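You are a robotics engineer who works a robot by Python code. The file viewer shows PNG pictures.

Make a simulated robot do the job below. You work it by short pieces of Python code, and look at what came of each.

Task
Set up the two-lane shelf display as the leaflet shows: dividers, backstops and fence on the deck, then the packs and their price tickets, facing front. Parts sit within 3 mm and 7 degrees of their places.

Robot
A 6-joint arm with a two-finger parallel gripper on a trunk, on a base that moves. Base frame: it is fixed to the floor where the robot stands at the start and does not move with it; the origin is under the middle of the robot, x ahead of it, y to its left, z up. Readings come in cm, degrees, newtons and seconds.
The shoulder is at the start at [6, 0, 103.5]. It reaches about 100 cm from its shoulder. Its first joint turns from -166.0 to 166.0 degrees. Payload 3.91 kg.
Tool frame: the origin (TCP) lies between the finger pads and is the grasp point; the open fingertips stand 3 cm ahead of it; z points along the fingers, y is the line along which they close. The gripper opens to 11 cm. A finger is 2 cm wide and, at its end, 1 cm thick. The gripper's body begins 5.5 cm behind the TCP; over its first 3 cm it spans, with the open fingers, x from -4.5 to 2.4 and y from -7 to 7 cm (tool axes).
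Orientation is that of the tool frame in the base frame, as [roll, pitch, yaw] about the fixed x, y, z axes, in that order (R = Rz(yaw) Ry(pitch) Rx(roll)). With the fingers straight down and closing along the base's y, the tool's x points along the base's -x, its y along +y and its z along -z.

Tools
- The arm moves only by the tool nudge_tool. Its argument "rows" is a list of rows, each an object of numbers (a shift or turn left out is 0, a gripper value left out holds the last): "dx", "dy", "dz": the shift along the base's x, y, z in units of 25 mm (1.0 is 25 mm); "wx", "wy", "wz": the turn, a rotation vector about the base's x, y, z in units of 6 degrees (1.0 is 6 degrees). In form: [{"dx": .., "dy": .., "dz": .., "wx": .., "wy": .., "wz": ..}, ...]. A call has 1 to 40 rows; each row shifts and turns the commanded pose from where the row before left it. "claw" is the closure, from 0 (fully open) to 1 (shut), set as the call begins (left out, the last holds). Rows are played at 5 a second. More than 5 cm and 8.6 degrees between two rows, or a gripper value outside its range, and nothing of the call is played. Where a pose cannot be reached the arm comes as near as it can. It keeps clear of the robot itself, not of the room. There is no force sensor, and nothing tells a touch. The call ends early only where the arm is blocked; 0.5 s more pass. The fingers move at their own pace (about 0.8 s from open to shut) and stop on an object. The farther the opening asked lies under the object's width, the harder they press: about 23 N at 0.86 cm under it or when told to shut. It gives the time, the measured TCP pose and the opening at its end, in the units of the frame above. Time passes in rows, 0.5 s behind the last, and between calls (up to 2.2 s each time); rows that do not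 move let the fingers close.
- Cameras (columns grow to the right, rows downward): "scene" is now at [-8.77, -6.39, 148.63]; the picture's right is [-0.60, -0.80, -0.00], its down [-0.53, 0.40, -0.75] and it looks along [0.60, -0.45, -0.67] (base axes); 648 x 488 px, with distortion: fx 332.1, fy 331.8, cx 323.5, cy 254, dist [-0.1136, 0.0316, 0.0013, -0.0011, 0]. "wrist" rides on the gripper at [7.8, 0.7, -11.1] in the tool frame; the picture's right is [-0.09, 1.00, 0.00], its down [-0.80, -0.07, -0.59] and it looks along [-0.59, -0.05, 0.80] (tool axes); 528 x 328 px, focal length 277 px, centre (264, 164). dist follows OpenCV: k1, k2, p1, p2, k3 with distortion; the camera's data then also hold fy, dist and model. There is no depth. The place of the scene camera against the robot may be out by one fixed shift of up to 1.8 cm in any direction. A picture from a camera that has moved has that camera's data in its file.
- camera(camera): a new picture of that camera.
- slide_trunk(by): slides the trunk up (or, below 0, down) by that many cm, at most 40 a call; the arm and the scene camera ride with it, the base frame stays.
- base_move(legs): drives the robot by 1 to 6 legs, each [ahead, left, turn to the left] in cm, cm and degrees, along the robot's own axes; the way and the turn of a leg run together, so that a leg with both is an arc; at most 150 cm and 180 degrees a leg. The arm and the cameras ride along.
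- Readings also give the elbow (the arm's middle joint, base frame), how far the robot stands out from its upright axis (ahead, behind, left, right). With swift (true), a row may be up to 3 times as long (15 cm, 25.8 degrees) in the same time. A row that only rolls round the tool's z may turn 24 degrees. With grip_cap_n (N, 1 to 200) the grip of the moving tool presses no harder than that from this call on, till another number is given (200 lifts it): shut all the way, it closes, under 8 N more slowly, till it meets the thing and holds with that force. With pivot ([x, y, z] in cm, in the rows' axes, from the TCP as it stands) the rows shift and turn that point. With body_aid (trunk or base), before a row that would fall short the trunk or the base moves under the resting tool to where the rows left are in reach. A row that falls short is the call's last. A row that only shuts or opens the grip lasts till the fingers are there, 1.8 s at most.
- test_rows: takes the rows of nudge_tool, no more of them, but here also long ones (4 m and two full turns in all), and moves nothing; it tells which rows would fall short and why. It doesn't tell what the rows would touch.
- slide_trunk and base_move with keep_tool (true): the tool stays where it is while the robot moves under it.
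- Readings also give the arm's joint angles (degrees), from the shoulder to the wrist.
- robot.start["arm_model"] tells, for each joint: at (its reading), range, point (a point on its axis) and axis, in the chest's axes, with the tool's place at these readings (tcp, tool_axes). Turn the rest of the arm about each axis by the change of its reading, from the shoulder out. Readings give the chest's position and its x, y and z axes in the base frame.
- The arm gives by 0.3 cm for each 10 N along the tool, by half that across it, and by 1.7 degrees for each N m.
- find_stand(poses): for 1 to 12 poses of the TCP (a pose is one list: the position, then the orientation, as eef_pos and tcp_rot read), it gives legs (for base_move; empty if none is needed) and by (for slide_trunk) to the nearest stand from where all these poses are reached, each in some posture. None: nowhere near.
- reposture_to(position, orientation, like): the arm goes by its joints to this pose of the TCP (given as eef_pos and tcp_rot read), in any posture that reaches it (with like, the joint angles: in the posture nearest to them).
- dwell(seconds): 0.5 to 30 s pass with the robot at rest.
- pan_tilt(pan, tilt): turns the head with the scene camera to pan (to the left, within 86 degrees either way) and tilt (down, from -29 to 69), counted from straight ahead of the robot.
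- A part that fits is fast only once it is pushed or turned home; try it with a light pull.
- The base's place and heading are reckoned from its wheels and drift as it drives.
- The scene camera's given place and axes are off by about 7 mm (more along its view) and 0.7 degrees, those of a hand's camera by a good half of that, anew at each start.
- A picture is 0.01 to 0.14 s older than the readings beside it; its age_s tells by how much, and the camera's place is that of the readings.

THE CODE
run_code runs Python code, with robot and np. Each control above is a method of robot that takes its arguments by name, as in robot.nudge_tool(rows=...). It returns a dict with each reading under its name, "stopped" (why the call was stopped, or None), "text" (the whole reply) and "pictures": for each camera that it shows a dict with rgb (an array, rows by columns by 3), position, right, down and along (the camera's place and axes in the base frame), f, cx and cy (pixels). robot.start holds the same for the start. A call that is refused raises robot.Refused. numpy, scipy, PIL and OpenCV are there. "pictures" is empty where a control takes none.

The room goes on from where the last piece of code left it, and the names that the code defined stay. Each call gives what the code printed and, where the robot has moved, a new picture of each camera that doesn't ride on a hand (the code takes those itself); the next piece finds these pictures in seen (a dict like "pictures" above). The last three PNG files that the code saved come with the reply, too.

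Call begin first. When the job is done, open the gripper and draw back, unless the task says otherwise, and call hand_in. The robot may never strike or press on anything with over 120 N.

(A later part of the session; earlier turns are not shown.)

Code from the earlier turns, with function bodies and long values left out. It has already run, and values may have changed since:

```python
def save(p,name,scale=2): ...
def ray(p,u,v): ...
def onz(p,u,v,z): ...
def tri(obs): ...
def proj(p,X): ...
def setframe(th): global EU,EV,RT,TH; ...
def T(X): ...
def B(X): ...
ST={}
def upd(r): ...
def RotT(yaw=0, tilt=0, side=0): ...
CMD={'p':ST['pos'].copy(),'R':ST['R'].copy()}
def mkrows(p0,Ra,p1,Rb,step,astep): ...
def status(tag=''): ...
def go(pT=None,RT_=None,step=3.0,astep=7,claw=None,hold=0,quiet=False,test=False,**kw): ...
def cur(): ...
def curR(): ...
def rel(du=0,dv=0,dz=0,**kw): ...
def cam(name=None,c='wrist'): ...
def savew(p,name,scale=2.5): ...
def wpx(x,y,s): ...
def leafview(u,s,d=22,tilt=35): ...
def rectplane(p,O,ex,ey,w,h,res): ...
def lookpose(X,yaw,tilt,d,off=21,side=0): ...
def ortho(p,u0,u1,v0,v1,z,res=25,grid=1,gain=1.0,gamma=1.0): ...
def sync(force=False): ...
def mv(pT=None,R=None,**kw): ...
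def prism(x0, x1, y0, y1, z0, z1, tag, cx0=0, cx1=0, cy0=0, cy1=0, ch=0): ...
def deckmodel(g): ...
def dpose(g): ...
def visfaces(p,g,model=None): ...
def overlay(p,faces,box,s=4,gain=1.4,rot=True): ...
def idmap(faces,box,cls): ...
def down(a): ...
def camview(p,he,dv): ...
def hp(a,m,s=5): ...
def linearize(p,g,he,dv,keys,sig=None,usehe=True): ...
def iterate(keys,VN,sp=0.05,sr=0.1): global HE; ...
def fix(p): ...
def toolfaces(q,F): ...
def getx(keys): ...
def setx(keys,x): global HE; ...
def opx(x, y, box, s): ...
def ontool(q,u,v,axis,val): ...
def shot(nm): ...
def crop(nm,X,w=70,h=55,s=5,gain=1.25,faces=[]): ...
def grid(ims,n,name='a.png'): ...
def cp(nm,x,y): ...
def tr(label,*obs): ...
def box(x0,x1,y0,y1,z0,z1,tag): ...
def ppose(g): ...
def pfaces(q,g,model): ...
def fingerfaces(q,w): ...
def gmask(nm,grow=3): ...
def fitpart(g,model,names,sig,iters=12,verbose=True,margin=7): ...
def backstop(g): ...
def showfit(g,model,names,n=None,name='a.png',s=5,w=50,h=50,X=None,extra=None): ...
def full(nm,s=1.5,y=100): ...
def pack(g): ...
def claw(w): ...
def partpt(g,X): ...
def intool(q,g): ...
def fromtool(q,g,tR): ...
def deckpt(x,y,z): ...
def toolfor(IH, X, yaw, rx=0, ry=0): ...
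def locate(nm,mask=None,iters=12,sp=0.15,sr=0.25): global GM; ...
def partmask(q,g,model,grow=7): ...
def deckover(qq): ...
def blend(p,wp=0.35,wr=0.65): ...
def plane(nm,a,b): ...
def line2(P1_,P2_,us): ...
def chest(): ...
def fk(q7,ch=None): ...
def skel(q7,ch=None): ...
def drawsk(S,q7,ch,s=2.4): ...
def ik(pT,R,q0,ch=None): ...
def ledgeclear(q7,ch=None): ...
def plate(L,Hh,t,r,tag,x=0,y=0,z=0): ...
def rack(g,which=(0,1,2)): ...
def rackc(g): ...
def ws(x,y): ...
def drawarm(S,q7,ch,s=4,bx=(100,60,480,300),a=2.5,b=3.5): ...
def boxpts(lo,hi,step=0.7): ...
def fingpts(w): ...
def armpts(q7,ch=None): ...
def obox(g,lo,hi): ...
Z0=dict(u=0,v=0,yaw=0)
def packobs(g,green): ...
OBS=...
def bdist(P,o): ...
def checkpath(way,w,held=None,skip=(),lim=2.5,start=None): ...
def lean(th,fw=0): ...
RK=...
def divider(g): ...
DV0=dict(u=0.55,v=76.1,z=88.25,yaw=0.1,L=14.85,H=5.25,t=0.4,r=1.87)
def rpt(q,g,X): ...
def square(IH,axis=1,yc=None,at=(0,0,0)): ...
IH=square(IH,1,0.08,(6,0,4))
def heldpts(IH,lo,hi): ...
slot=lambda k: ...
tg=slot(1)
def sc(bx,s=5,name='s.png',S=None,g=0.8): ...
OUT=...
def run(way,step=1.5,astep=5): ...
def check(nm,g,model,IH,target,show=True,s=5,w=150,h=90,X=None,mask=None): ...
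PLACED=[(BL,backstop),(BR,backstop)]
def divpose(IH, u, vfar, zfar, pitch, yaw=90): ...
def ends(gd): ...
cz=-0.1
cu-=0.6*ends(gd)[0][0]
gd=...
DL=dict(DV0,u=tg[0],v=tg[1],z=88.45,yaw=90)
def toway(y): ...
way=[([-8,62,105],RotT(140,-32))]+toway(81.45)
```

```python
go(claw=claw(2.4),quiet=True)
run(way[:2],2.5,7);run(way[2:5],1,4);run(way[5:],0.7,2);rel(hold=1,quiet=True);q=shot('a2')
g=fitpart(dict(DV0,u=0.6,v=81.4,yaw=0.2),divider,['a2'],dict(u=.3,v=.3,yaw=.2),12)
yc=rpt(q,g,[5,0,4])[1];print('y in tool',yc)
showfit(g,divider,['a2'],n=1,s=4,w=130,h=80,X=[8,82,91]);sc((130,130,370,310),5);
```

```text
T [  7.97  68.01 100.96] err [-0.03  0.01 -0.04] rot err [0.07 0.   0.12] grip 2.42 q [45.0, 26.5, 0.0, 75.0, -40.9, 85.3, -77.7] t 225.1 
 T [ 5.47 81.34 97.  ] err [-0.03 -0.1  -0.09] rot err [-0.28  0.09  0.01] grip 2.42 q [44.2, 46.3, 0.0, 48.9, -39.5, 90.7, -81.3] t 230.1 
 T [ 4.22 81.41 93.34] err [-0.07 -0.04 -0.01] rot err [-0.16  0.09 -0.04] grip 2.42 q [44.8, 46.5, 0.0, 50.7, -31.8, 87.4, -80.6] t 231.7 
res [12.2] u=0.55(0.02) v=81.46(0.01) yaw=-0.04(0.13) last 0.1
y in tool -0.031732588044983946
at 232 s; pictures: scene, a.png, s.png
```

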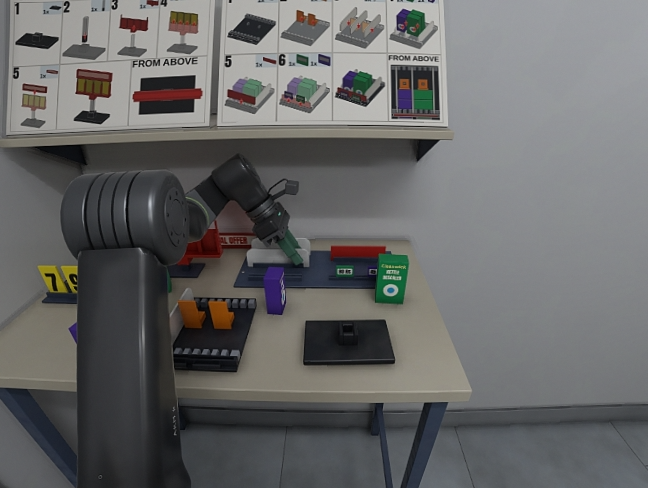

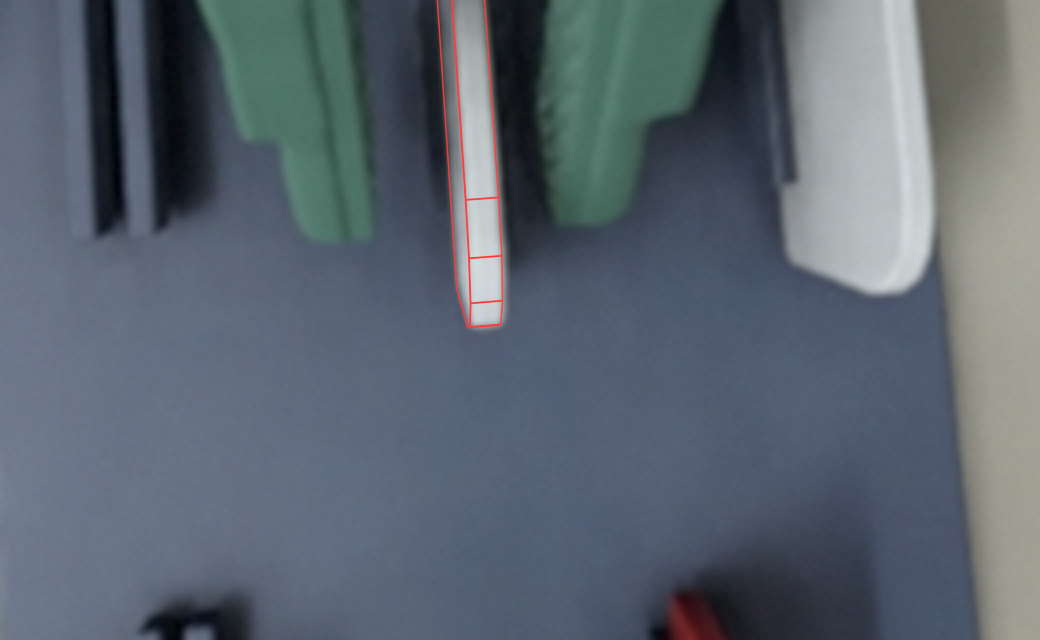

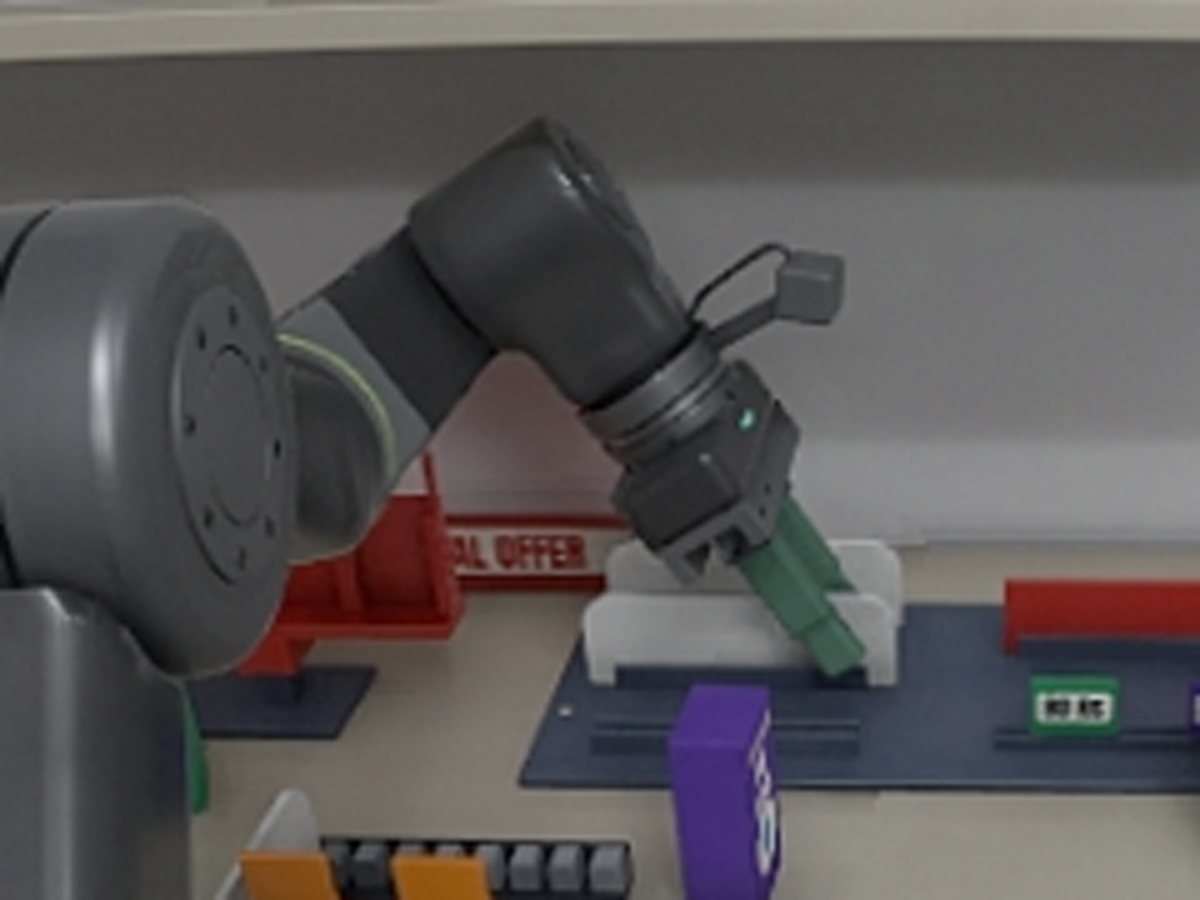

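```python
def gripdiv(g,yc):
    rel(0,-(yc-0.06)*0.7,0,hold=1,quiet=True)
    go(claw=1,hold=5);q=shot('a3')
    g=fitpart(g,divider,['a3'],dict(u=.3,v=.3,yaw=.2),10);IH=intool(q,g);print(IH[0],rpt(q,g,[5,0,4]))
    rel(0,0,0.9,step=0.3,quiet=True);rel(0.3,0,0.95,step=0.3,hold=1);q=shot('a4')
    g=fitpart(fromtool(q,g,IH),divider,['a4'],dict(u=.3,v=.3,yaw=.2),10);IH=intool(q,g);print(IH[0])
    return square(IH,1,0.08,(6,0,4))
IH=gripdiv(g,yc);HP=heldpts(IH,[-7.42,-.2,0],[7.42,.2,5.2]);OBS.pop('D1')
tg=slot(4);pos,R=toolfor(IH,[tg[0],tg[1],96.5],90)
way=[([6,77,95.4],lean(32))]+OUT+[(pos+[0,0,3],R),(pos,R),toolfor(IH,[tg[0],tg[1],88.5],90)]
checkpath(way,0.35,HP);sc((170,130,370,310),5);
```

```text
T [ 4.25 81.49 93.33] err [-0.05 -0.02 -0.02] rot err [-0.24  0.09  0.01] grip 0.33 q [44.8, 46.7, 0.0, 50.5, -31.7, 87.4, -80.7] t 234.5 
res [4.7] u=0.58(0.01) v=81.41(0.01) yaw=-0.04(0.13) last 0.1
[-5.83  0.08  2.37] [0.53 0.1  1.62]
 T [ 4.51 81.47 95.25] err [-0.08 -0.04  0.05] rot err [-0.24 -0.01 -0.09] grip 0.33 q [45.0, 46.2, 0.0, 48.2, -31.8, 89.7, -82.3] t 237.0 
res [6.] u=0.87(0.01) v=81.40(0.01) yaw=-0.11(0.14) last 0.0
[-5.83  0.09  2.37]
 squared by [-0.12 -0.   -0.13]
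[ 6.  77.  95.4] q [ 46.  40.   0.  59. -32.  85. -81.] min|q5| 85 max|q6| 82 {'arm-ledge': 1.4, 'part-table': 1.9, 'part-rail1': 0.9, 'part-rail0': 0.7, 'arm-P1': 2.3}
[ 6.5 73.  95.4] q [ 46.  34.   0.  68. -32.  82. -79.] min|q5| 82 max|q6| 80 {'arm-ledge': 1.4, 'part-table': 2.0, 'arm-P1': 1.7, 'part-rail0': 0.7}
[ 7.  72.  96.9] q [ 47.  30.   0.  72. -33.  77. -76.] min|q5| 77 max|q6| 76 {'arm-ledge': 2.3, 'arm-P1': 2.2, 'fing-P1': 2.4}
[ 7.  71.5 99.5] q [ 46.  26.   0.  76. -35.  72. -72.] min|q5| 72 max|q6| 74 {}
[  7.   71.  103.5] q [ 46.  23.   0.  73. -35.  74. -74.] min|q5| 72 max|q6| 74 {}
[  3.  62. 105.] q [ 40.  12.   0.  82. -32.  81. -95.] min|q5| 75 max|q6| 95 {'part-P1': 2.5}
[ -9.92  63.03 104.59] q [  32.    4.    0.   88.  -12.   58. -158.] min|q5| 58 max|q6| 158 {}
[ -9.92  63.03 101.59] q [  33.    5.    0.   92.  -12.   53. -156.] min|q5| 53 max|q6| 157 {'part-BL': 1.6, 'part-BR': 2.0}
[-9.92 63.03 93.59] q [  33.    9.    0.  102.  -15.   39. -152.] min|q5| 39 max|q6| 156 {'part-BL': 0.6, 'part-BR': 1.4, 'fing-BL': 0.9, 'fing-BR': 0.9, 'part-blocks': -1.4, 'part-combF': -1.1, 'part-combB': -0.7, 'part-table': 0.2, 'fing-blocks': 1.2, 'fing-combB': 1.4, 'fing-table': 2.2, 'arm-BL': 2.4, 'arm-BR': 2.4, 'arm-DL': 2.1}
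at 237 s; pictures: scene, s.png
```

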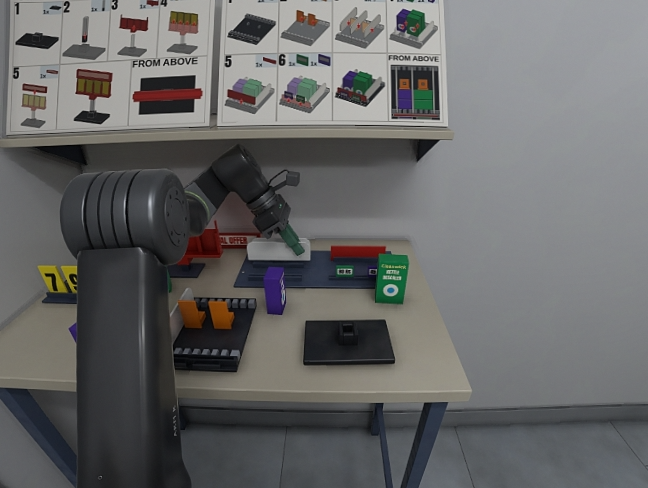

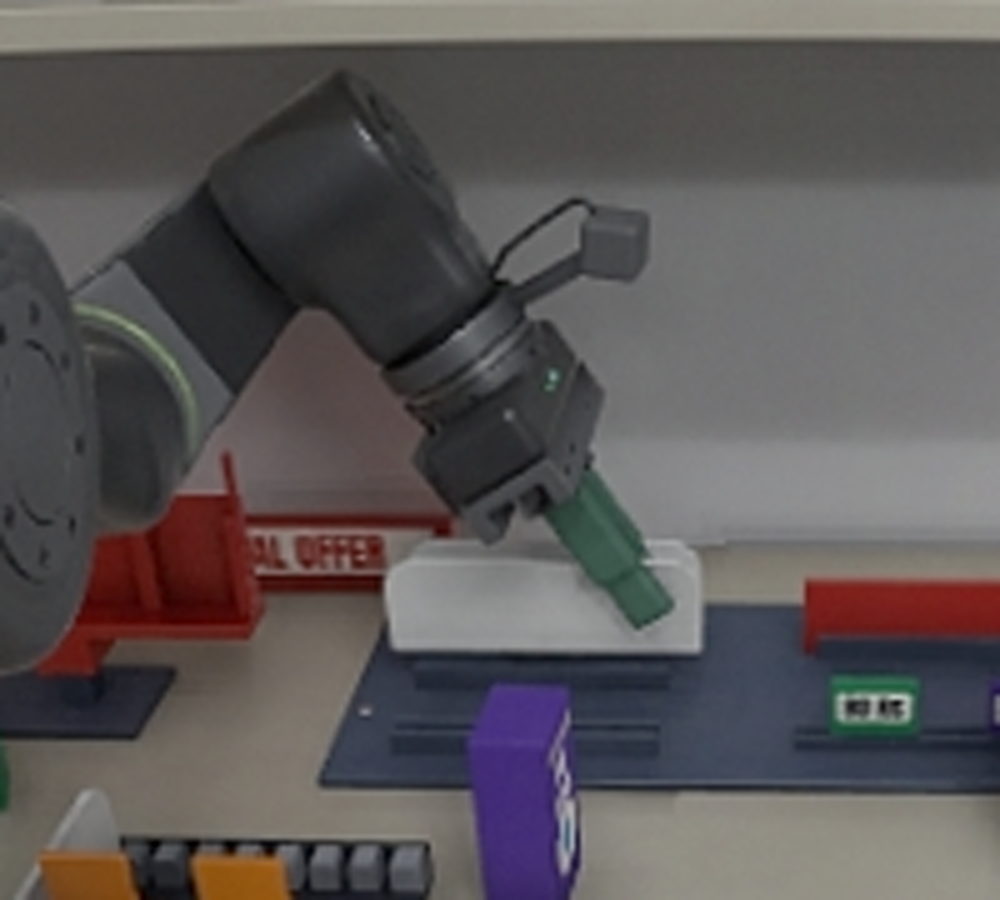

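```python
run(way[:5],1,4);run(way[5:8],2.5,7)
cu=0.08;cz=-0.1
mv(*divpose(IH,tg[0]+cu,tg[1]+7.2,91.2,2.3),step=1,hold=1)
mv(*divpose(IH,tg[0]+cu,tg[1]+7.2,90.3,2.3),step=0.5,hold=2)
e,gd=check('a6',DV0,divider,IH,tg,X=[tg[0],tg[1]+4,91]);print(ends(gd));sc((120,260,280,390),7);
```

```text
T [  6.98  70.88 103.51] err [-0.02 -0.11  0.01] rot err [-0.23 -0.03 -0.01] grip 0.33 q [46.1, 23.3, 0.0, 72.4, -34.8, 74.8, -73.7] t 243.0 
 T [ -9.99  63.04 101.61] err [-0.06  0.01  0.02] rot err [-0.21  0.08  0.01] grip 0.33 q [32.4, 5.2, 0.0, 91.8, -12.3, 53.2, -156.3] t 248.3 
 T [-9.92 63.08 96.42] err [-0.08  0.06 -0.02] rot err [ 0.17 -0.09 -0.09] grip 0.33 q [33.0, 8.0, 0.0, 97.0, -12.3, 47.2, -155.5] t 249.9 
 T [-9.88 63.08 95.47] err [-0.04  0.07 -0.07] rot err [ 0.17 -0.09 -0.09] grip 0.33 q [32.9, 8.5, 0.0, 98.0, -12.6, 45.7, -155.0] t 250.8 
 locate a6 res 0.68 [-0.12  0.05  0.1 ] [-0.07 -0.22  0.16] sd [0.02 0.02 0.03 0.17 0.16 0.06]
 part-target [-0.03 -0.14] z 90.66 rx,ry,yaw [-0.27  2.26 90.09]
(array([-0.04,  7.28, 90.37]), array([-0.01, -7.56, 90.96]))
at 251 s; pictures: scene, a.png, s.png
```

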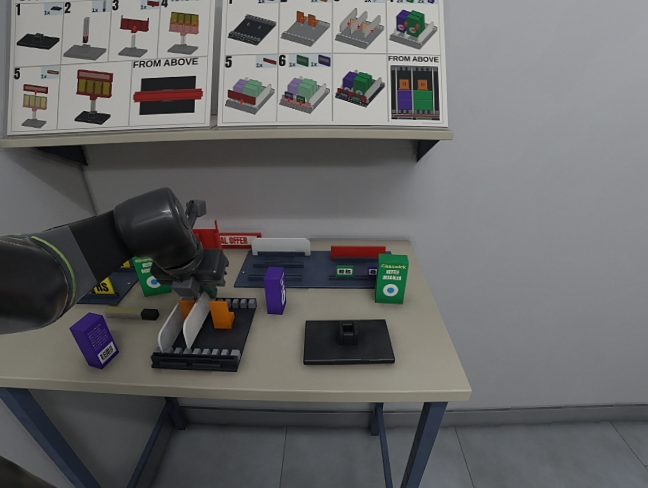

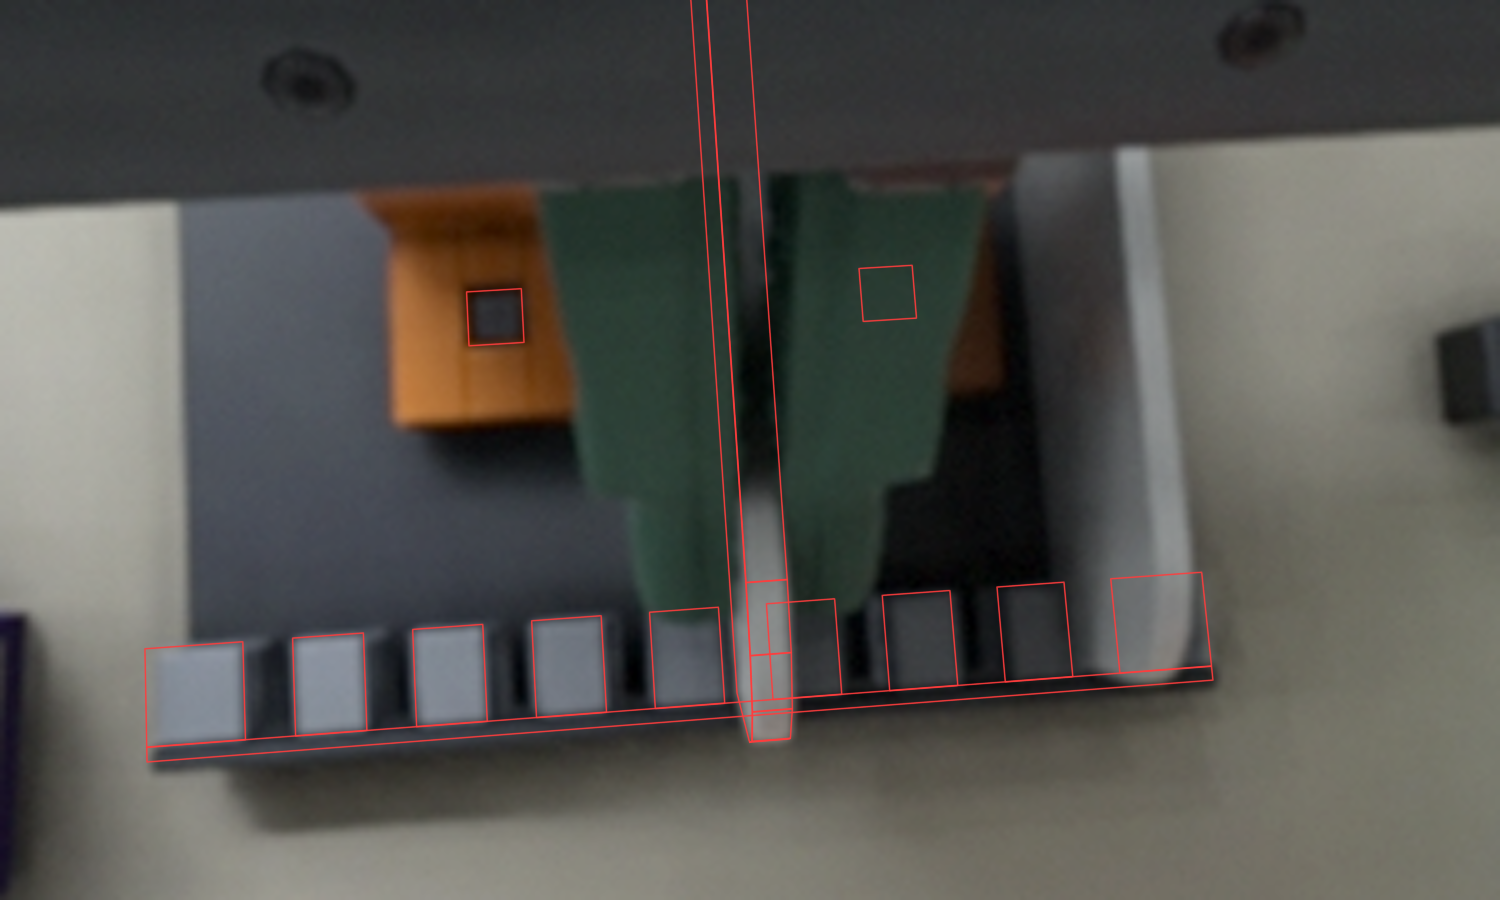

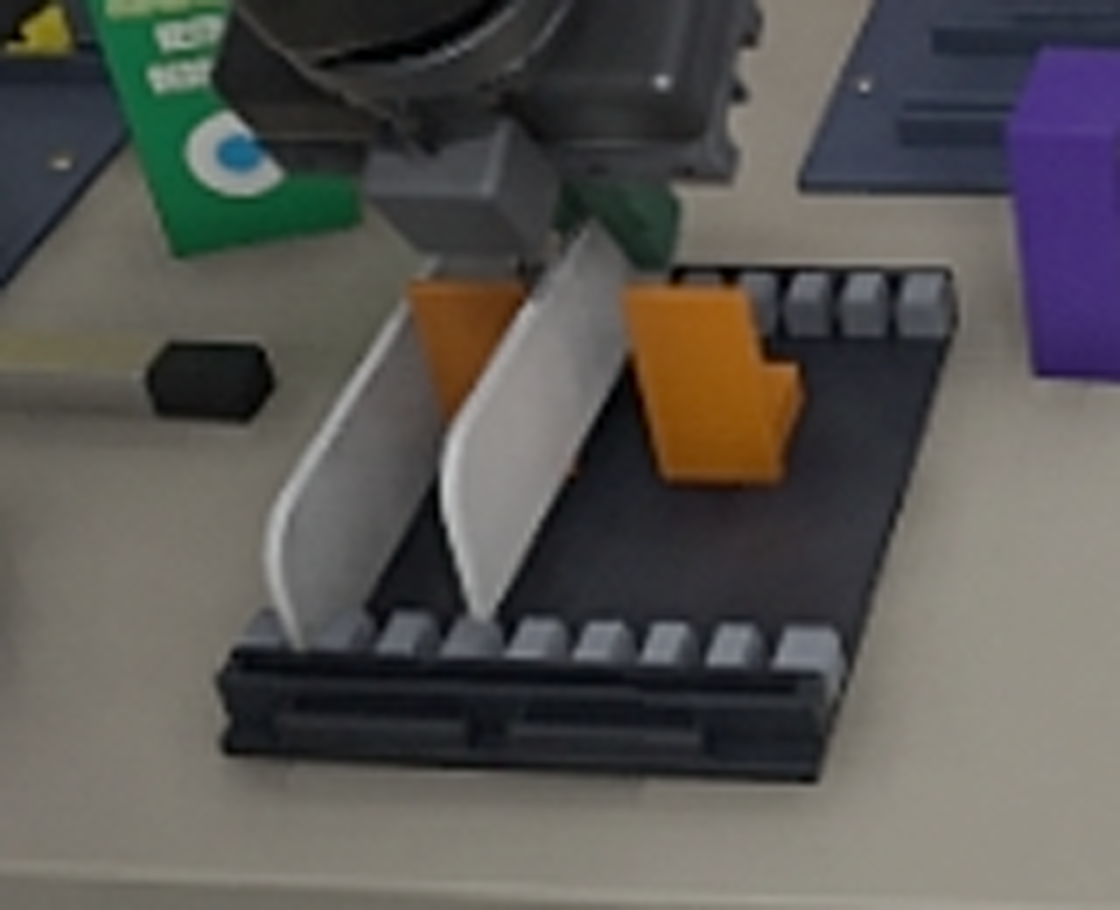

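```python
def zerr(): return (ST['pos']-CMD['p'])[2]
def insertdiv(gd):
    global cu,cv
    cu-=0.6*ends(gd)[0][0];cv=-0.5*(ends(gd)[0][1]-7.2)
    for vf,z,pt in[(7.2,89.6,2.4),(7.42,89.6,2.4),(7.40,89.3,0.3),(7.40,88.8,0)]:
        go(*divpose(IH,tg[0]+cu,tg[1]+vf+cv,z+cz,pt),step=0.2,astep=0.5,hold=2)
        e,gd=check('a7',DV0,divider,IH,tg,X=[tg[0],tg[1]+4,91]);print(ends(gd))
        if zerr()>0.3:print('RESIST');return False
        if vf==7.2:cu-=0.5*ends(gd)[0][0]
    for dz in[-0.25,-0.2,-0.2]:
        rel(0,0,dz,step=0.2,hold=1)
        if zerr()>0.33:break
    e,gd=check('a11',DV0,divider,IH,tg,X=[tg[0],tg[1]+4,91]);print(ends(gd));return True
insertdiv(gd);sc((120,260,280,390),7);
```

```text
T [-9.9  63.04 94.72] err [-0.08  0.06 -0.02] rot err [ 0.27 -0.   -0.04] grip 0.33 q [33.0, 8.9, 0.0, 99.1, -12.9, 44.3, -154.6] t 252.1 
 locate a7 res 0.68 [-0.11  0.04  0.07] [ 0.05 -0.27  0.2 ] sd [0.02 0.02 0.02 0.16 0.16 0.05]
 part-target [-0.   -0.18] z 89.86 rx,ry,yaw [-0.27  2.18 90.17]
(array([-0.02,  7.24, 89.57]), array([ 0.02, -7.6 , 90.14]))
 T [-9.89 63.18 94.76] err [-0.08 -0.02  0.02] rot err [ 0.27 -0.   -0.04] grip 0.33 q [33.1, 9.1, 0.0, 98.9, -12.8, 44.2, -154.8] t 253.1 
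 locate a7 res 0.68 [-0.1   0.04  0.03] [-0.05 -0.34  0.14] sd [0.02 0.02 0.02 0.16 0.16 0.05]
 part-target [ 0.02 -0.  ] z 89.84 rx,ry,yaw [-0.34  2.28 90.1 ]
(array([ 0.01,  7.42, 89.54]), array([ 0.03, -7.42, 90.13]))
 T [-9.76 62.96 94.33] err [ 0.05 -0.03  0.02] rot err [-0.13  0.09  0.01] grip 0.33 q [32.8, 8.7, 0.0, 100.9, -14.5, 41.1, -153.0] t 254.5 
 locate a7 res 0.66 [-0.12  0.05  0.07] [-0.04 -0.2   0.18] sd [0.02 0.02 0.02 0.17 0.17 0.05]
 part-target [ 0.04 -0.04] z 89.33 rx,ry,yaw [-0.14  0.43 90.19]
(array([ 0.02,  7.38, 89.27]), array([ 0.06, -7.47, 89.38]))
 T [-9.74 62.92 93.84] err [ 0.07 -0.05  0.05] rot err [0.07 0.17 0.07] grip 0.33 q [32.8, 8.7, 0.0, 102.0, -15.2, 39.6, -152.2] t 255.6 
 locate a7 res 0.63 [-0.12 -0.02  0.08] [-0.02 -0.17  0.14] sd [0.01 0.01 0.02 0.18 0.16 0.05]
 part-target [ 0.03 -0.1 ] z 88.80 rx,ry,yaw [-0.06 -0.03 90.18]
(array([ 0.01,  7.33, 88.8 ]), array([ 0.06, -7.52, 88.79]))
 T [-9.84 62.91 93.59] err [-0.03 -0.06  0.05] rot err [0.07 0.17 0.07] grip 0.33 q [32.8, 8.8, 0.0, 102.3, -15.3, 39.2, -152.1] t 256.3 
 T [-9.85 62.92 93.55] err [-0.04 -0.05  0.21] rot err [-0.03  0.08  0.12] grip 0.33 q [32.8, 8.9, 0.0, 102.3, -15.3, 39.2, -152.1] t 257.0 
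 T [-9.84 62.92 93.54] err [-0.03 -0.04  0.4 ] rot err [-0.03  0.08  0.12] grip 0.33 q [32.8, 9.0, 0.0, 102.2, -15.2, 39.1, -152.1] t 257.7 
 locate a11 res 0.64 [-0.09 -0.01  0.17] [ 0.02 -0.16  0.1 ] sd [0.01 0.01 0.02 0.18 0.15 0.05]
 part-target [ 0.03 -0.09] z 88.52 rx,ry,yaw [-0.11  0.   90.17]
(array([ 0.01,  7.33, 88.52]), array([ 0.05, -7.52, 88.52]))
at 258 s; pictures: scene, a.png, s.png
```

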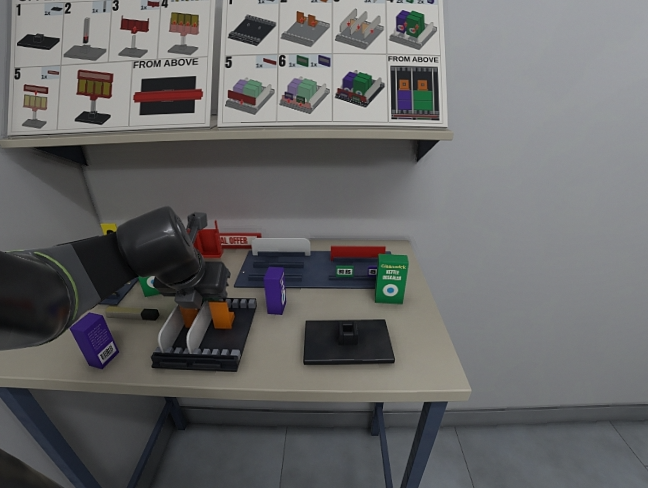

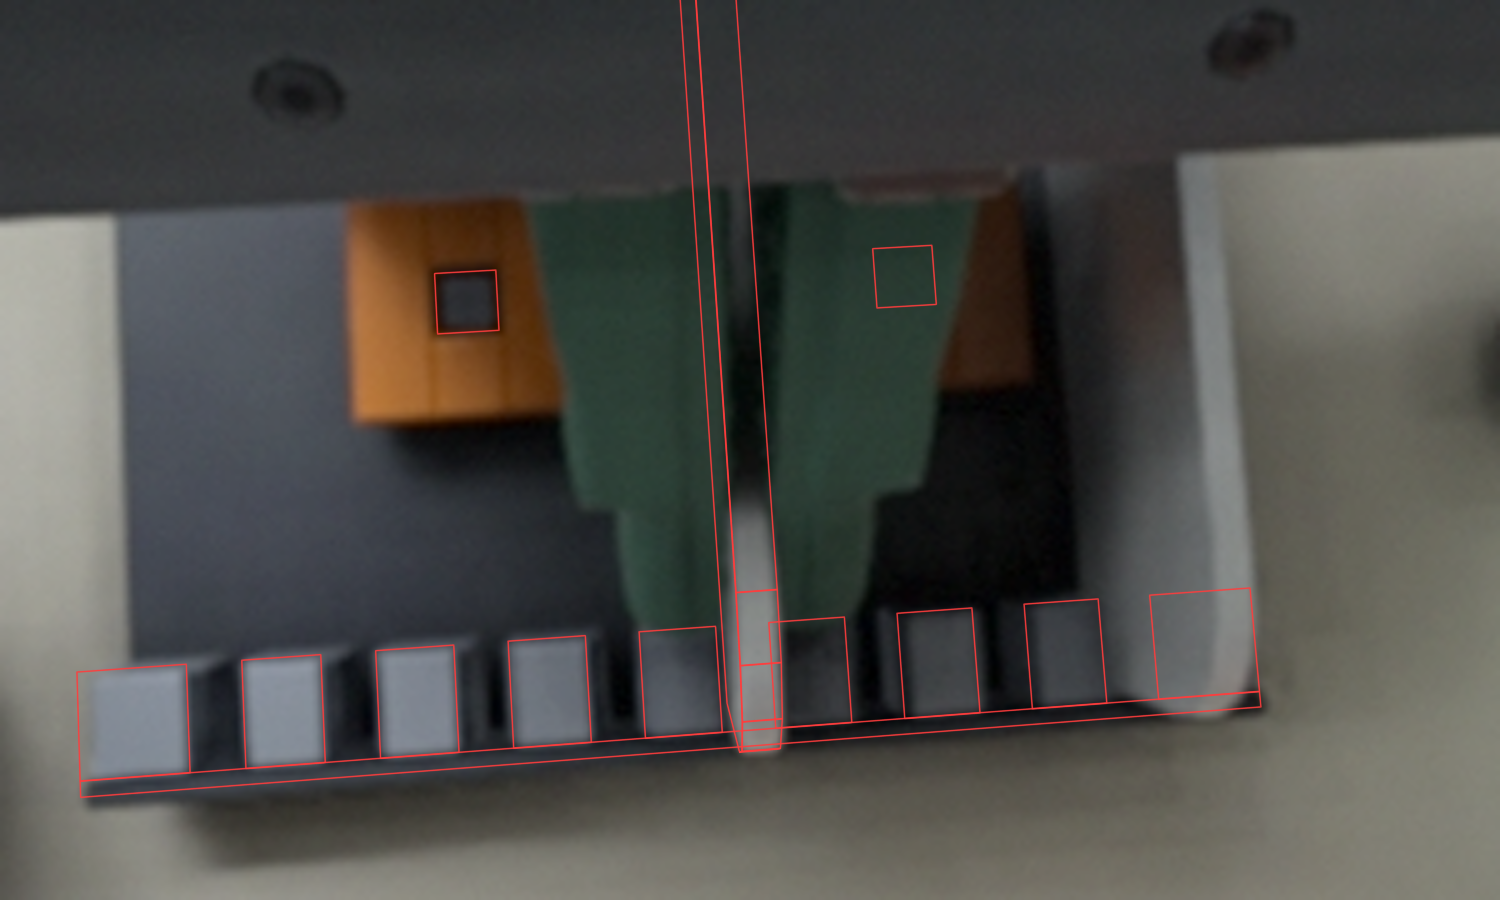

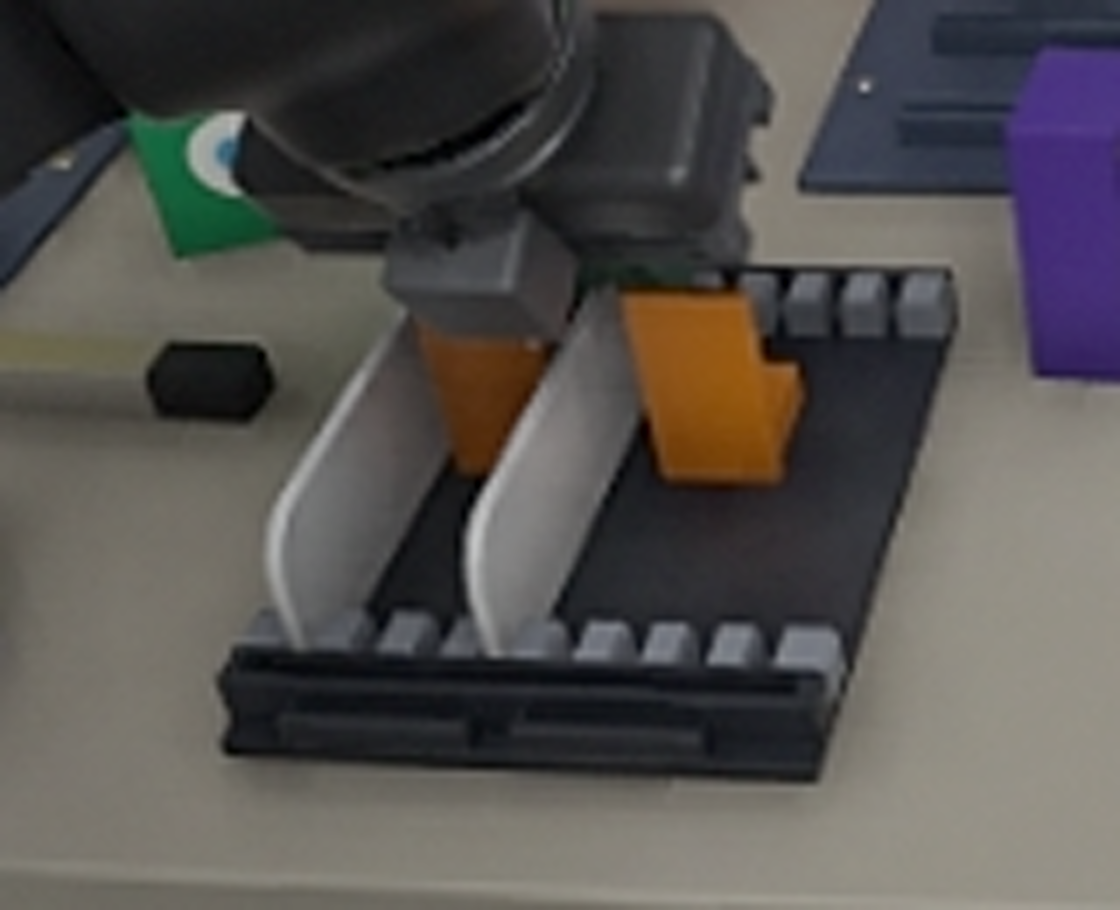

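```python
rel(dz=0.3);go(claw=claw(1.1),hold=4);mv(cur()+[0,0.5,7],step=1.0,hold=1)
DM=dict(DV0,u=tg[0],v=tg[1],z=88.45,yaw=90);PLACED.append((DM,divider));OBS['DM']=obox(Z0,[tg[0]-.2,51.9,80],[tg[0]+.2,66.8,93.8])
sc((120,260,280,390),7)
way=[([-5,62,105],RotT(140,-32))]+toway(86.9)
checkpath(way,2.4)
```

```text
T [-9.85 62.92 93.55] err [-0.04 -0.05  0.11] rot err [-0.03  0.08  0.12] grip 0.33 q [32.8, 8.9, 0.0, 102.3, -15.3, 39.2, -152.1] t 258.1 
 T [-9.76 63.   93.37] err [ 0.04  0.04 -0.07] rot err [-0.03  0.08  0.12] grip 1.15 q [32.9, 9.1, 0.0, 102.4, -15.3, 39.0, -152.1] t 259.7 
 T [ -9.84  63.47 100.35] err [-0.04 -0.   -0.09] rot err [-0.03  0.08  0.12] grip 1.15 q [32.9, 6.2, 0.0, 92.9, -12.2, 51.0, -156.4] t 261.7 
[ -5.  62. 105.] q [  31.    7.    0.   87.  -29.   71. -114.] min|q5| 53 max|q6| 150 {}
[  8.  68. 101.] q [ 45.  27.   0.  75. -41.  85. -78.] min|q5| 71 max|q6| 110 {}
[ 8.  72.  97.6] q [ 46.  33.   0.  71. -41.  83. -76.] min|q5| 83 max|q6| 77 {'arm-ledge': 1.9, 'arm-P1': 2.5}
[ 6.5 84.4 97.2] q [ 45.  52.   0.  40. -41.  93. -84.] min|q5| 84 max|q6| 84 {'arm-ledge': 1.2, 'arm-P1': 2.4, 'fing-D2': 0.8}
[ 5.5 86.9 97.1] q [ 45.  56.   0.  31. -40.  96. -87.] min|q5| 94 max|q6| 87 {'arm-ledge': 1.4, 'fing-D2': 0.8}
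[ 4.3  86.9  93.35] q [ 45.  56.   0.  33. -32.  94. -85.] min|q5| 94 max|q6| 86 {'arm-ledge': 2.0, 'fing-D2': 1.0, 'arm-prong': 1.9, 'fing-rail2': 0.8, 'fing-table': 2.0, 'arm-D2': 2.2}
at 262 s; pictures: scene, s.png
```

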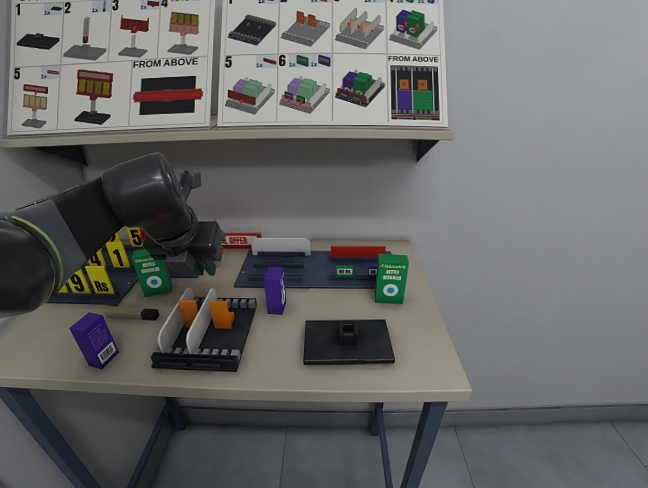

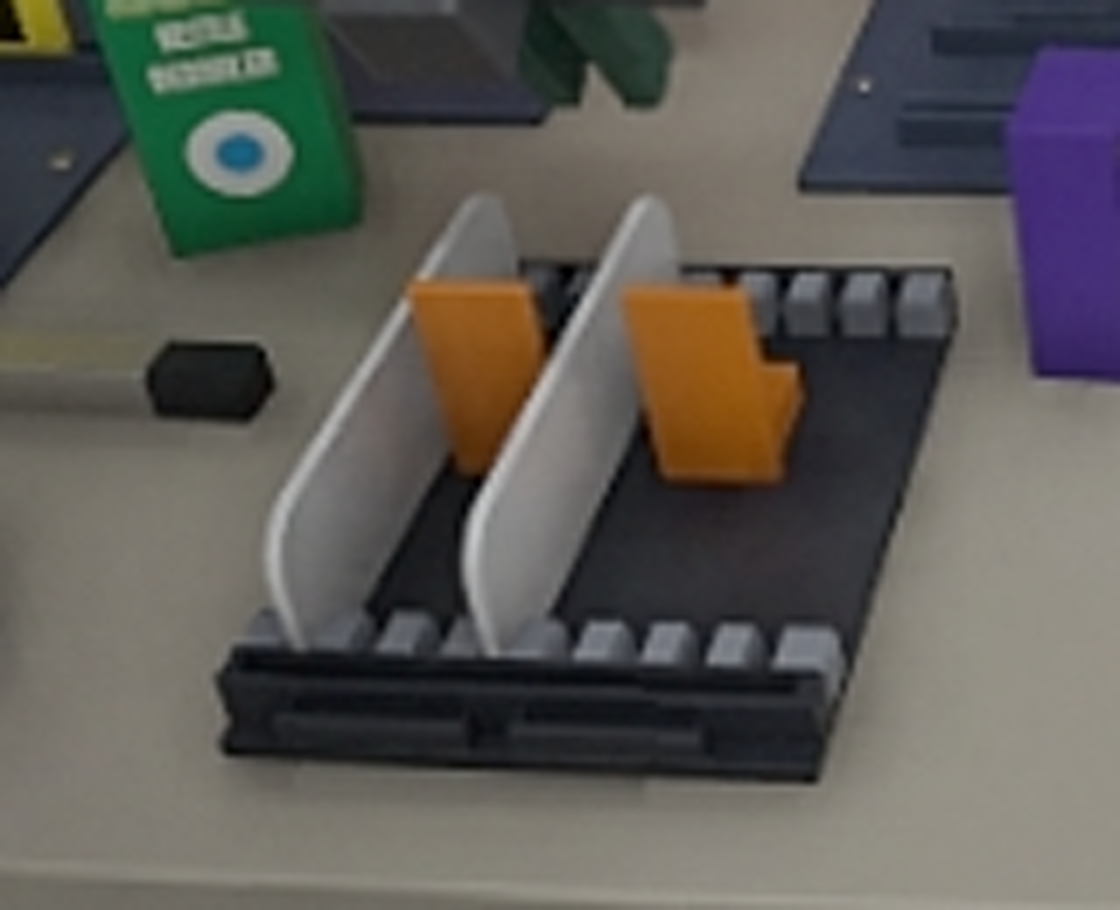

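```python
way[-1]=([4.8,86.9,93.35],lean(32));way[-2]=([6,86.9,97.1],lean(40))
go(claw=claw(2.4),quiet=True)
run(way[:2],2.5,7);run(way[2:5],1,4);run(way[5:],0.7,2);rel(hold=1,quiet=True);q=shot('a2')
g=fitpart(dict(DV0,u=0.6,v=86.9,yaw=0.1),divider,['a2'],dict(u=.3,v=.3,yaw=.2),12)
yc=rpt(q,g,[5,0,4])[1];print('y in tool',yc)
showfit(g,divider,['a2'],n=1,s=4,w=130,h=80,X=[8,86,91]);sc((130,130,370,310),5);
```

```text
T [  8.03  68.1  101.09] err [0.02 0.09 0.08] rot err [ 0.   -0.   -0.03] grip 2.43 q [45.0, 26.8, 0.0, 74.7, -40.8, 85.4, -77.6] t 266.1 
 T [ 5.85 86.91 97.06] err [-0.13  0.01 -0.04] rot err [-0.28 -0.    0.1 ] grip 2.43 q [45.2, 55.9, 0.0, 31.4, -40.0, 96.1, -87.2] t 272.2 
 T [ 4.97 86.82 93.46] err [ 0.16 -0.07  0.1 ] rot err [-0.08  0.18  0.1 ] grip 2.43 q [45.9, 55.8, 0.0, 33.5, -31.7, 93.5, -85.8] t 274.0 
res [13.] u=0.42(0.01) v=86.90(0.01) yaw=-0.02(0.15) last 0.0
y in tool -0.04122102320518592
at 275 s; pictures: scene, a.png, s.png
```

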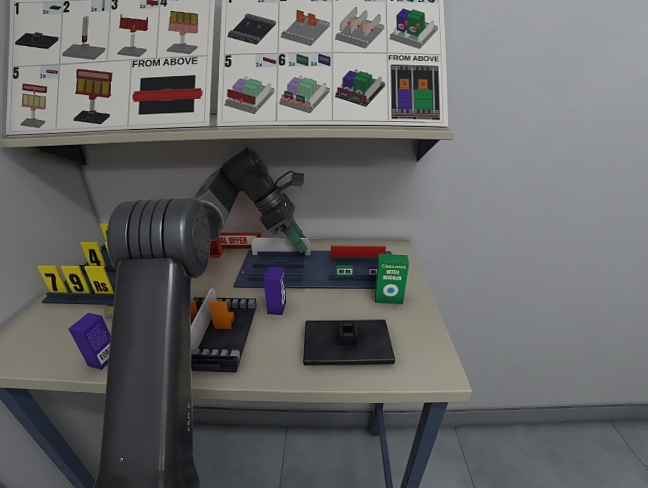

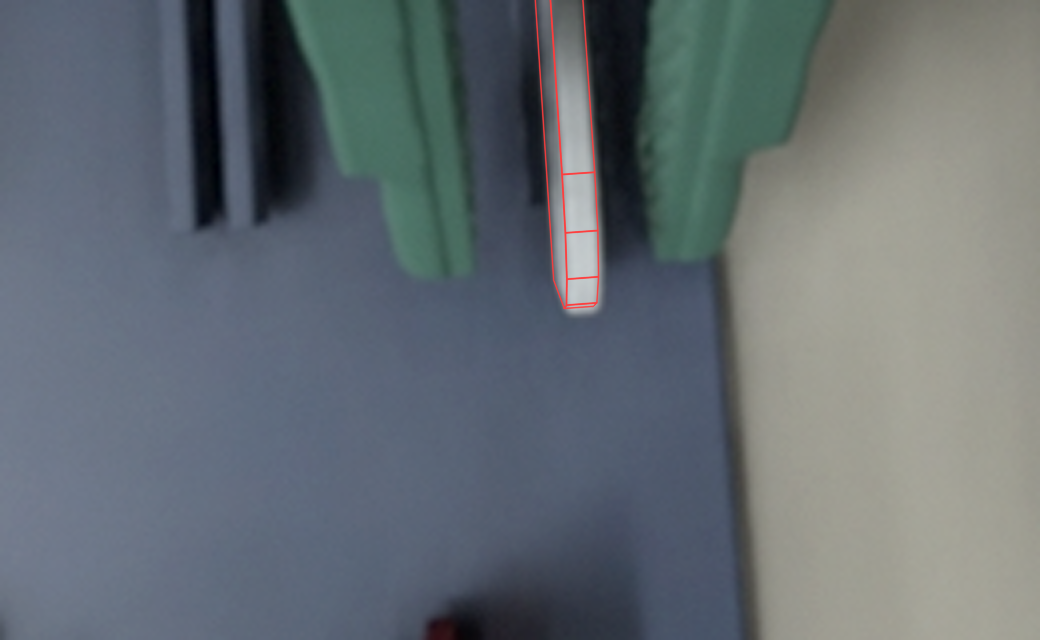

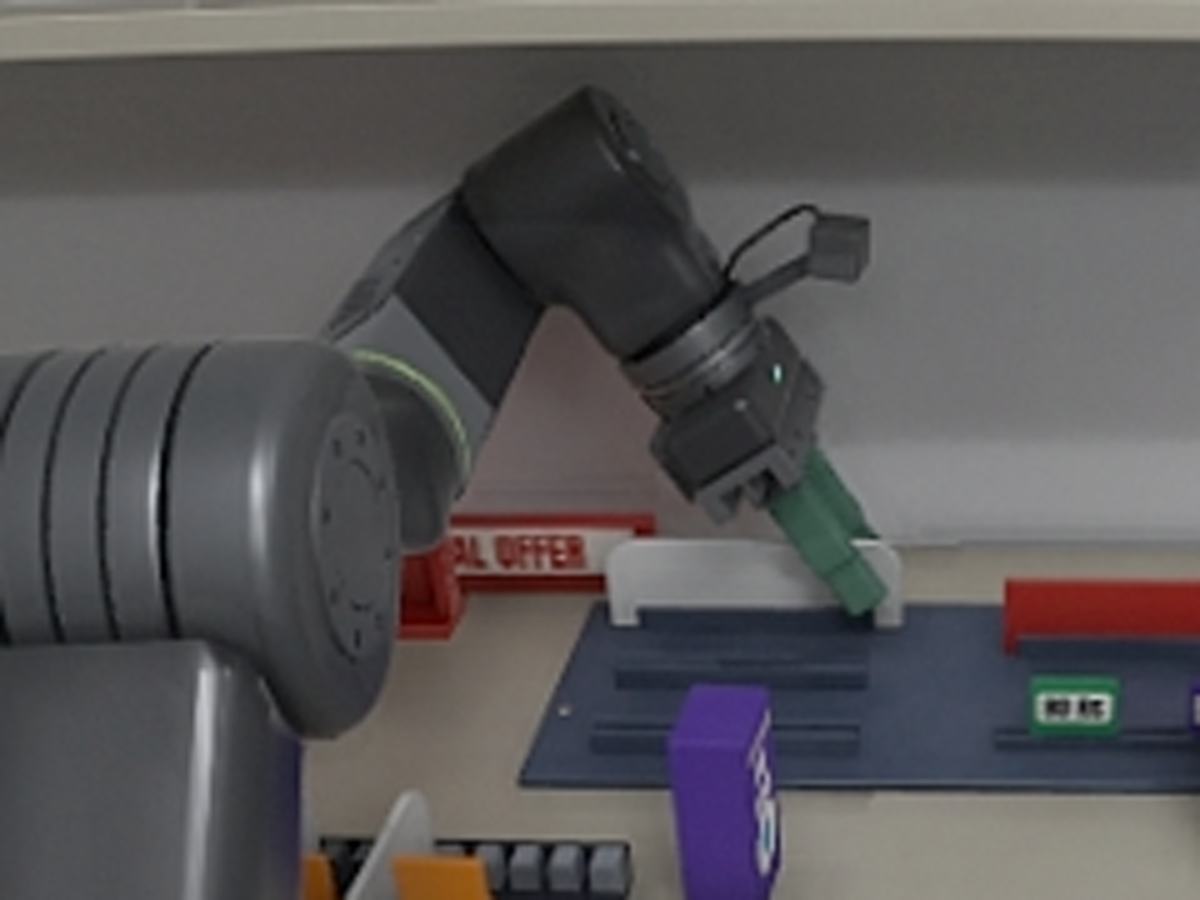

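```python
IH=gripdiv(dict(g,u=0.52),yc);HP=heldpts(IH,[-7.42,-.2,0],[7.42,.2,5.2]);OBS.pop('D2')
tg=slot(8);pos,R=toolfor(IH,[tg[0],tg[1],96.5],90)
way=[([6,77,95.4],lean(32))]+OUT+[(pos+[0,0,3],R),(pos,R),divpose(IH,tg[0],tg[1]+7.2,89.6,2.4),toolfor(IH,[tg[0],tg[1],88.5],90)]
checkpath(way,0.35,HP);sc((170,130,370,310),5);
```

```text
T [ 4.96 86.98 93.36] err [0.15 0.02 0.  ] rot err [-0.08  0.18  0.1 ] grip 0.28 q [45.8, 55.9, 0.0, 33.2, -31.7, 93.7, -85.9] t 276.8 
res [4.6] u=0.49(0.01) v=86.88(0.01) yaw=-0.06(0.15) last 0.1
[-6.41  0.08  2.03] [-0.05  0.1   1.27]
 T [ 5.1  87.03 95.1 ] err [-0.01  0.06 -0.11] rot err [-0.16  0.18  0.05] grip 0.28 q [46.1, 56.0, 0.0, 30.2, -31.9, 96.1, -87.7] t 279.0 
res [5.3] u=0.73(0.01) v=86.89(0.02) yaw=-0.12(0.16) last 0.0
[-6.41  0.08  2.03]
 squared by [ 0.03  0.   -0.16]
[ 6.  77.  95.4] q [ 46.  39.   0.  60. -32.  85. -81.] min|q5| 85 max|q6| 86 {'arm-ledge': 1.4, 'part-table': 1.8, 'part-rail2': 0.7, 'part-rail1': 0.6, 'part-rail0': 0.7, 'arm-P1': 2.3}
[ 6.5 73.  95.4] q [ 46.  34.   0.  69. -32.  82. -79.] min|q5| 82 max|q6| 80 {'arm-ledge': 1.4, 'part-table': 2.0, 'arm-P1': 1.7, 'part-rail0': 0.7}
[ 7.  72.  96.9] q [ 47.  30.   0.  73. -33.  77. -76.] min|q5| 77 max|q6| 76 {'arm-ledge': 2.3, 'arm-P1': 2.2, 'fing-P1': 2.4}
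[ 7.  71.5 99.5] q [ 46.  25.   0.  76. -35.  71. -72.] min|q5| 71 max|q6| 74 {}
[  7.   71.  103.5] q [ 46.  23.   0.  73. -35.  74. -74.] min|q5| 72 max|q6| 74 {}
[  3.  62. 105.] q [ 40.  12.   0.  82. -32.  81. -95.] min|q5| 75 max|q6| 95 {'part-P1': 2.5}
[ -3.52  63.71 104.61] q [  43.    5.    0.   86.   -5.   57. -170.] min|q5| 57 max|q6| 170 {}
[ -3.52  63.71 101.61] q [  43.    5.    0.   91.   -5.   53. -170.] min|q5| 53 max|q6| 170 {'part-BR': 2.0}
[-3.52 63.7  94.83] q [  43.    9.    0.   97.   -6.   44. -169.] min|q5| 44 max|q6| 169 {'part-BR': 1.4, 'part-combB': -0.4, 'fing-P1': 2.4, 'part-blocks': 1.5, 'part-combF': 0.2, 'part-table': 1.3, 'fing-BR': 2.2, 'fing-blocks': 2.4, 'fing-combB': 2.1}
[-3.52 63.71 93.61] q [  43.    9.    0.  100.   -7.   39. -168.] min|q5| 39 max|q6| 168 {'fing-table': 2.2, 'part-table': 0.2, 'fing-P1': 2.4, 'arm-BL': 2.1, 'arm-BR': 2.1, 'fing-BR': 1.5, 'part-BR': 1.4, 'fing-blocks': 1.8, 'part-blocks': 1.5, 'part-combF': -1.1, 'fing-combB': 1.0, 'part-combB': -0.7, 'arm-DM': 2.1}
at 279 s; pictures: scene, s.png
```

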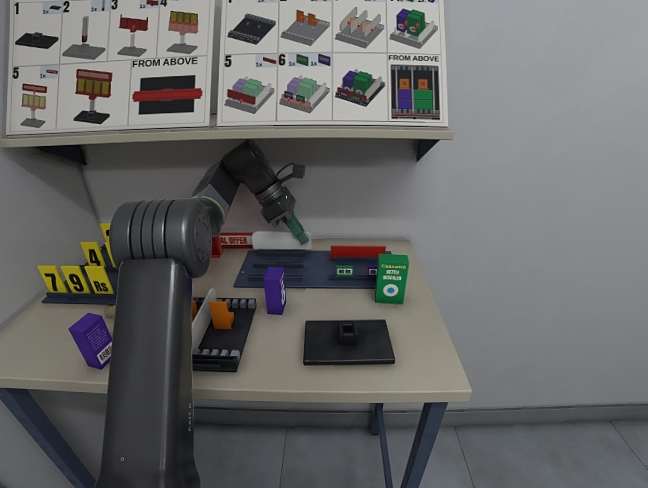

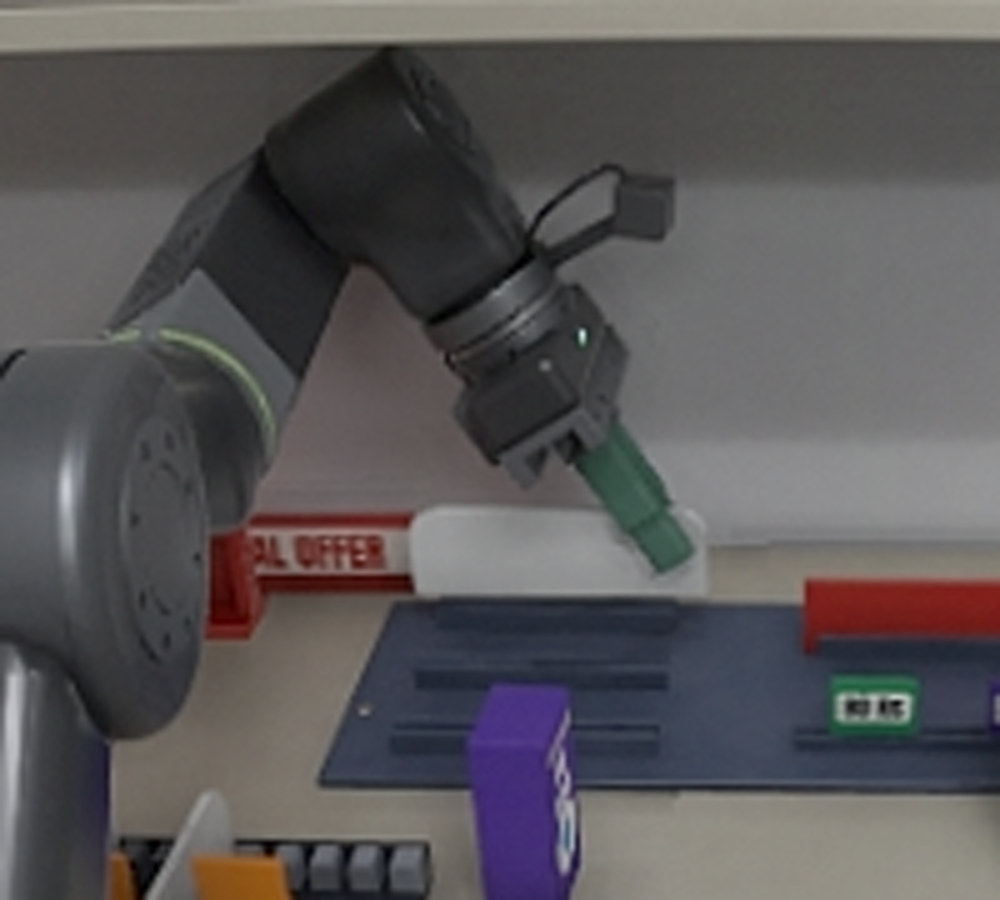

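```python
run(way[:5],1,4);run(way[5:6],2.5,7)
go(*way[7],test=True)
```

```text
T [  7.14  71.11 103.6 ] err [0.13 0.1  0.09] rot err [-0.06  0.03  0.09] grip 0.28 q [46.4, 23.2, 0.0, 72.4, -34.5, 74.5, -73.9] t 286.3 
 T [  3.13  61.88 105.1 ] err [ 0.12 -0.11  0.09] rot err [-0.06  0.17  0.06] grip 0.28 q [40.4, 12.3, 0.0, 82.2, -31.8, 81.4, -95.4] t 287.6 
every row is in reach
at 288 s; pictures: scene
```

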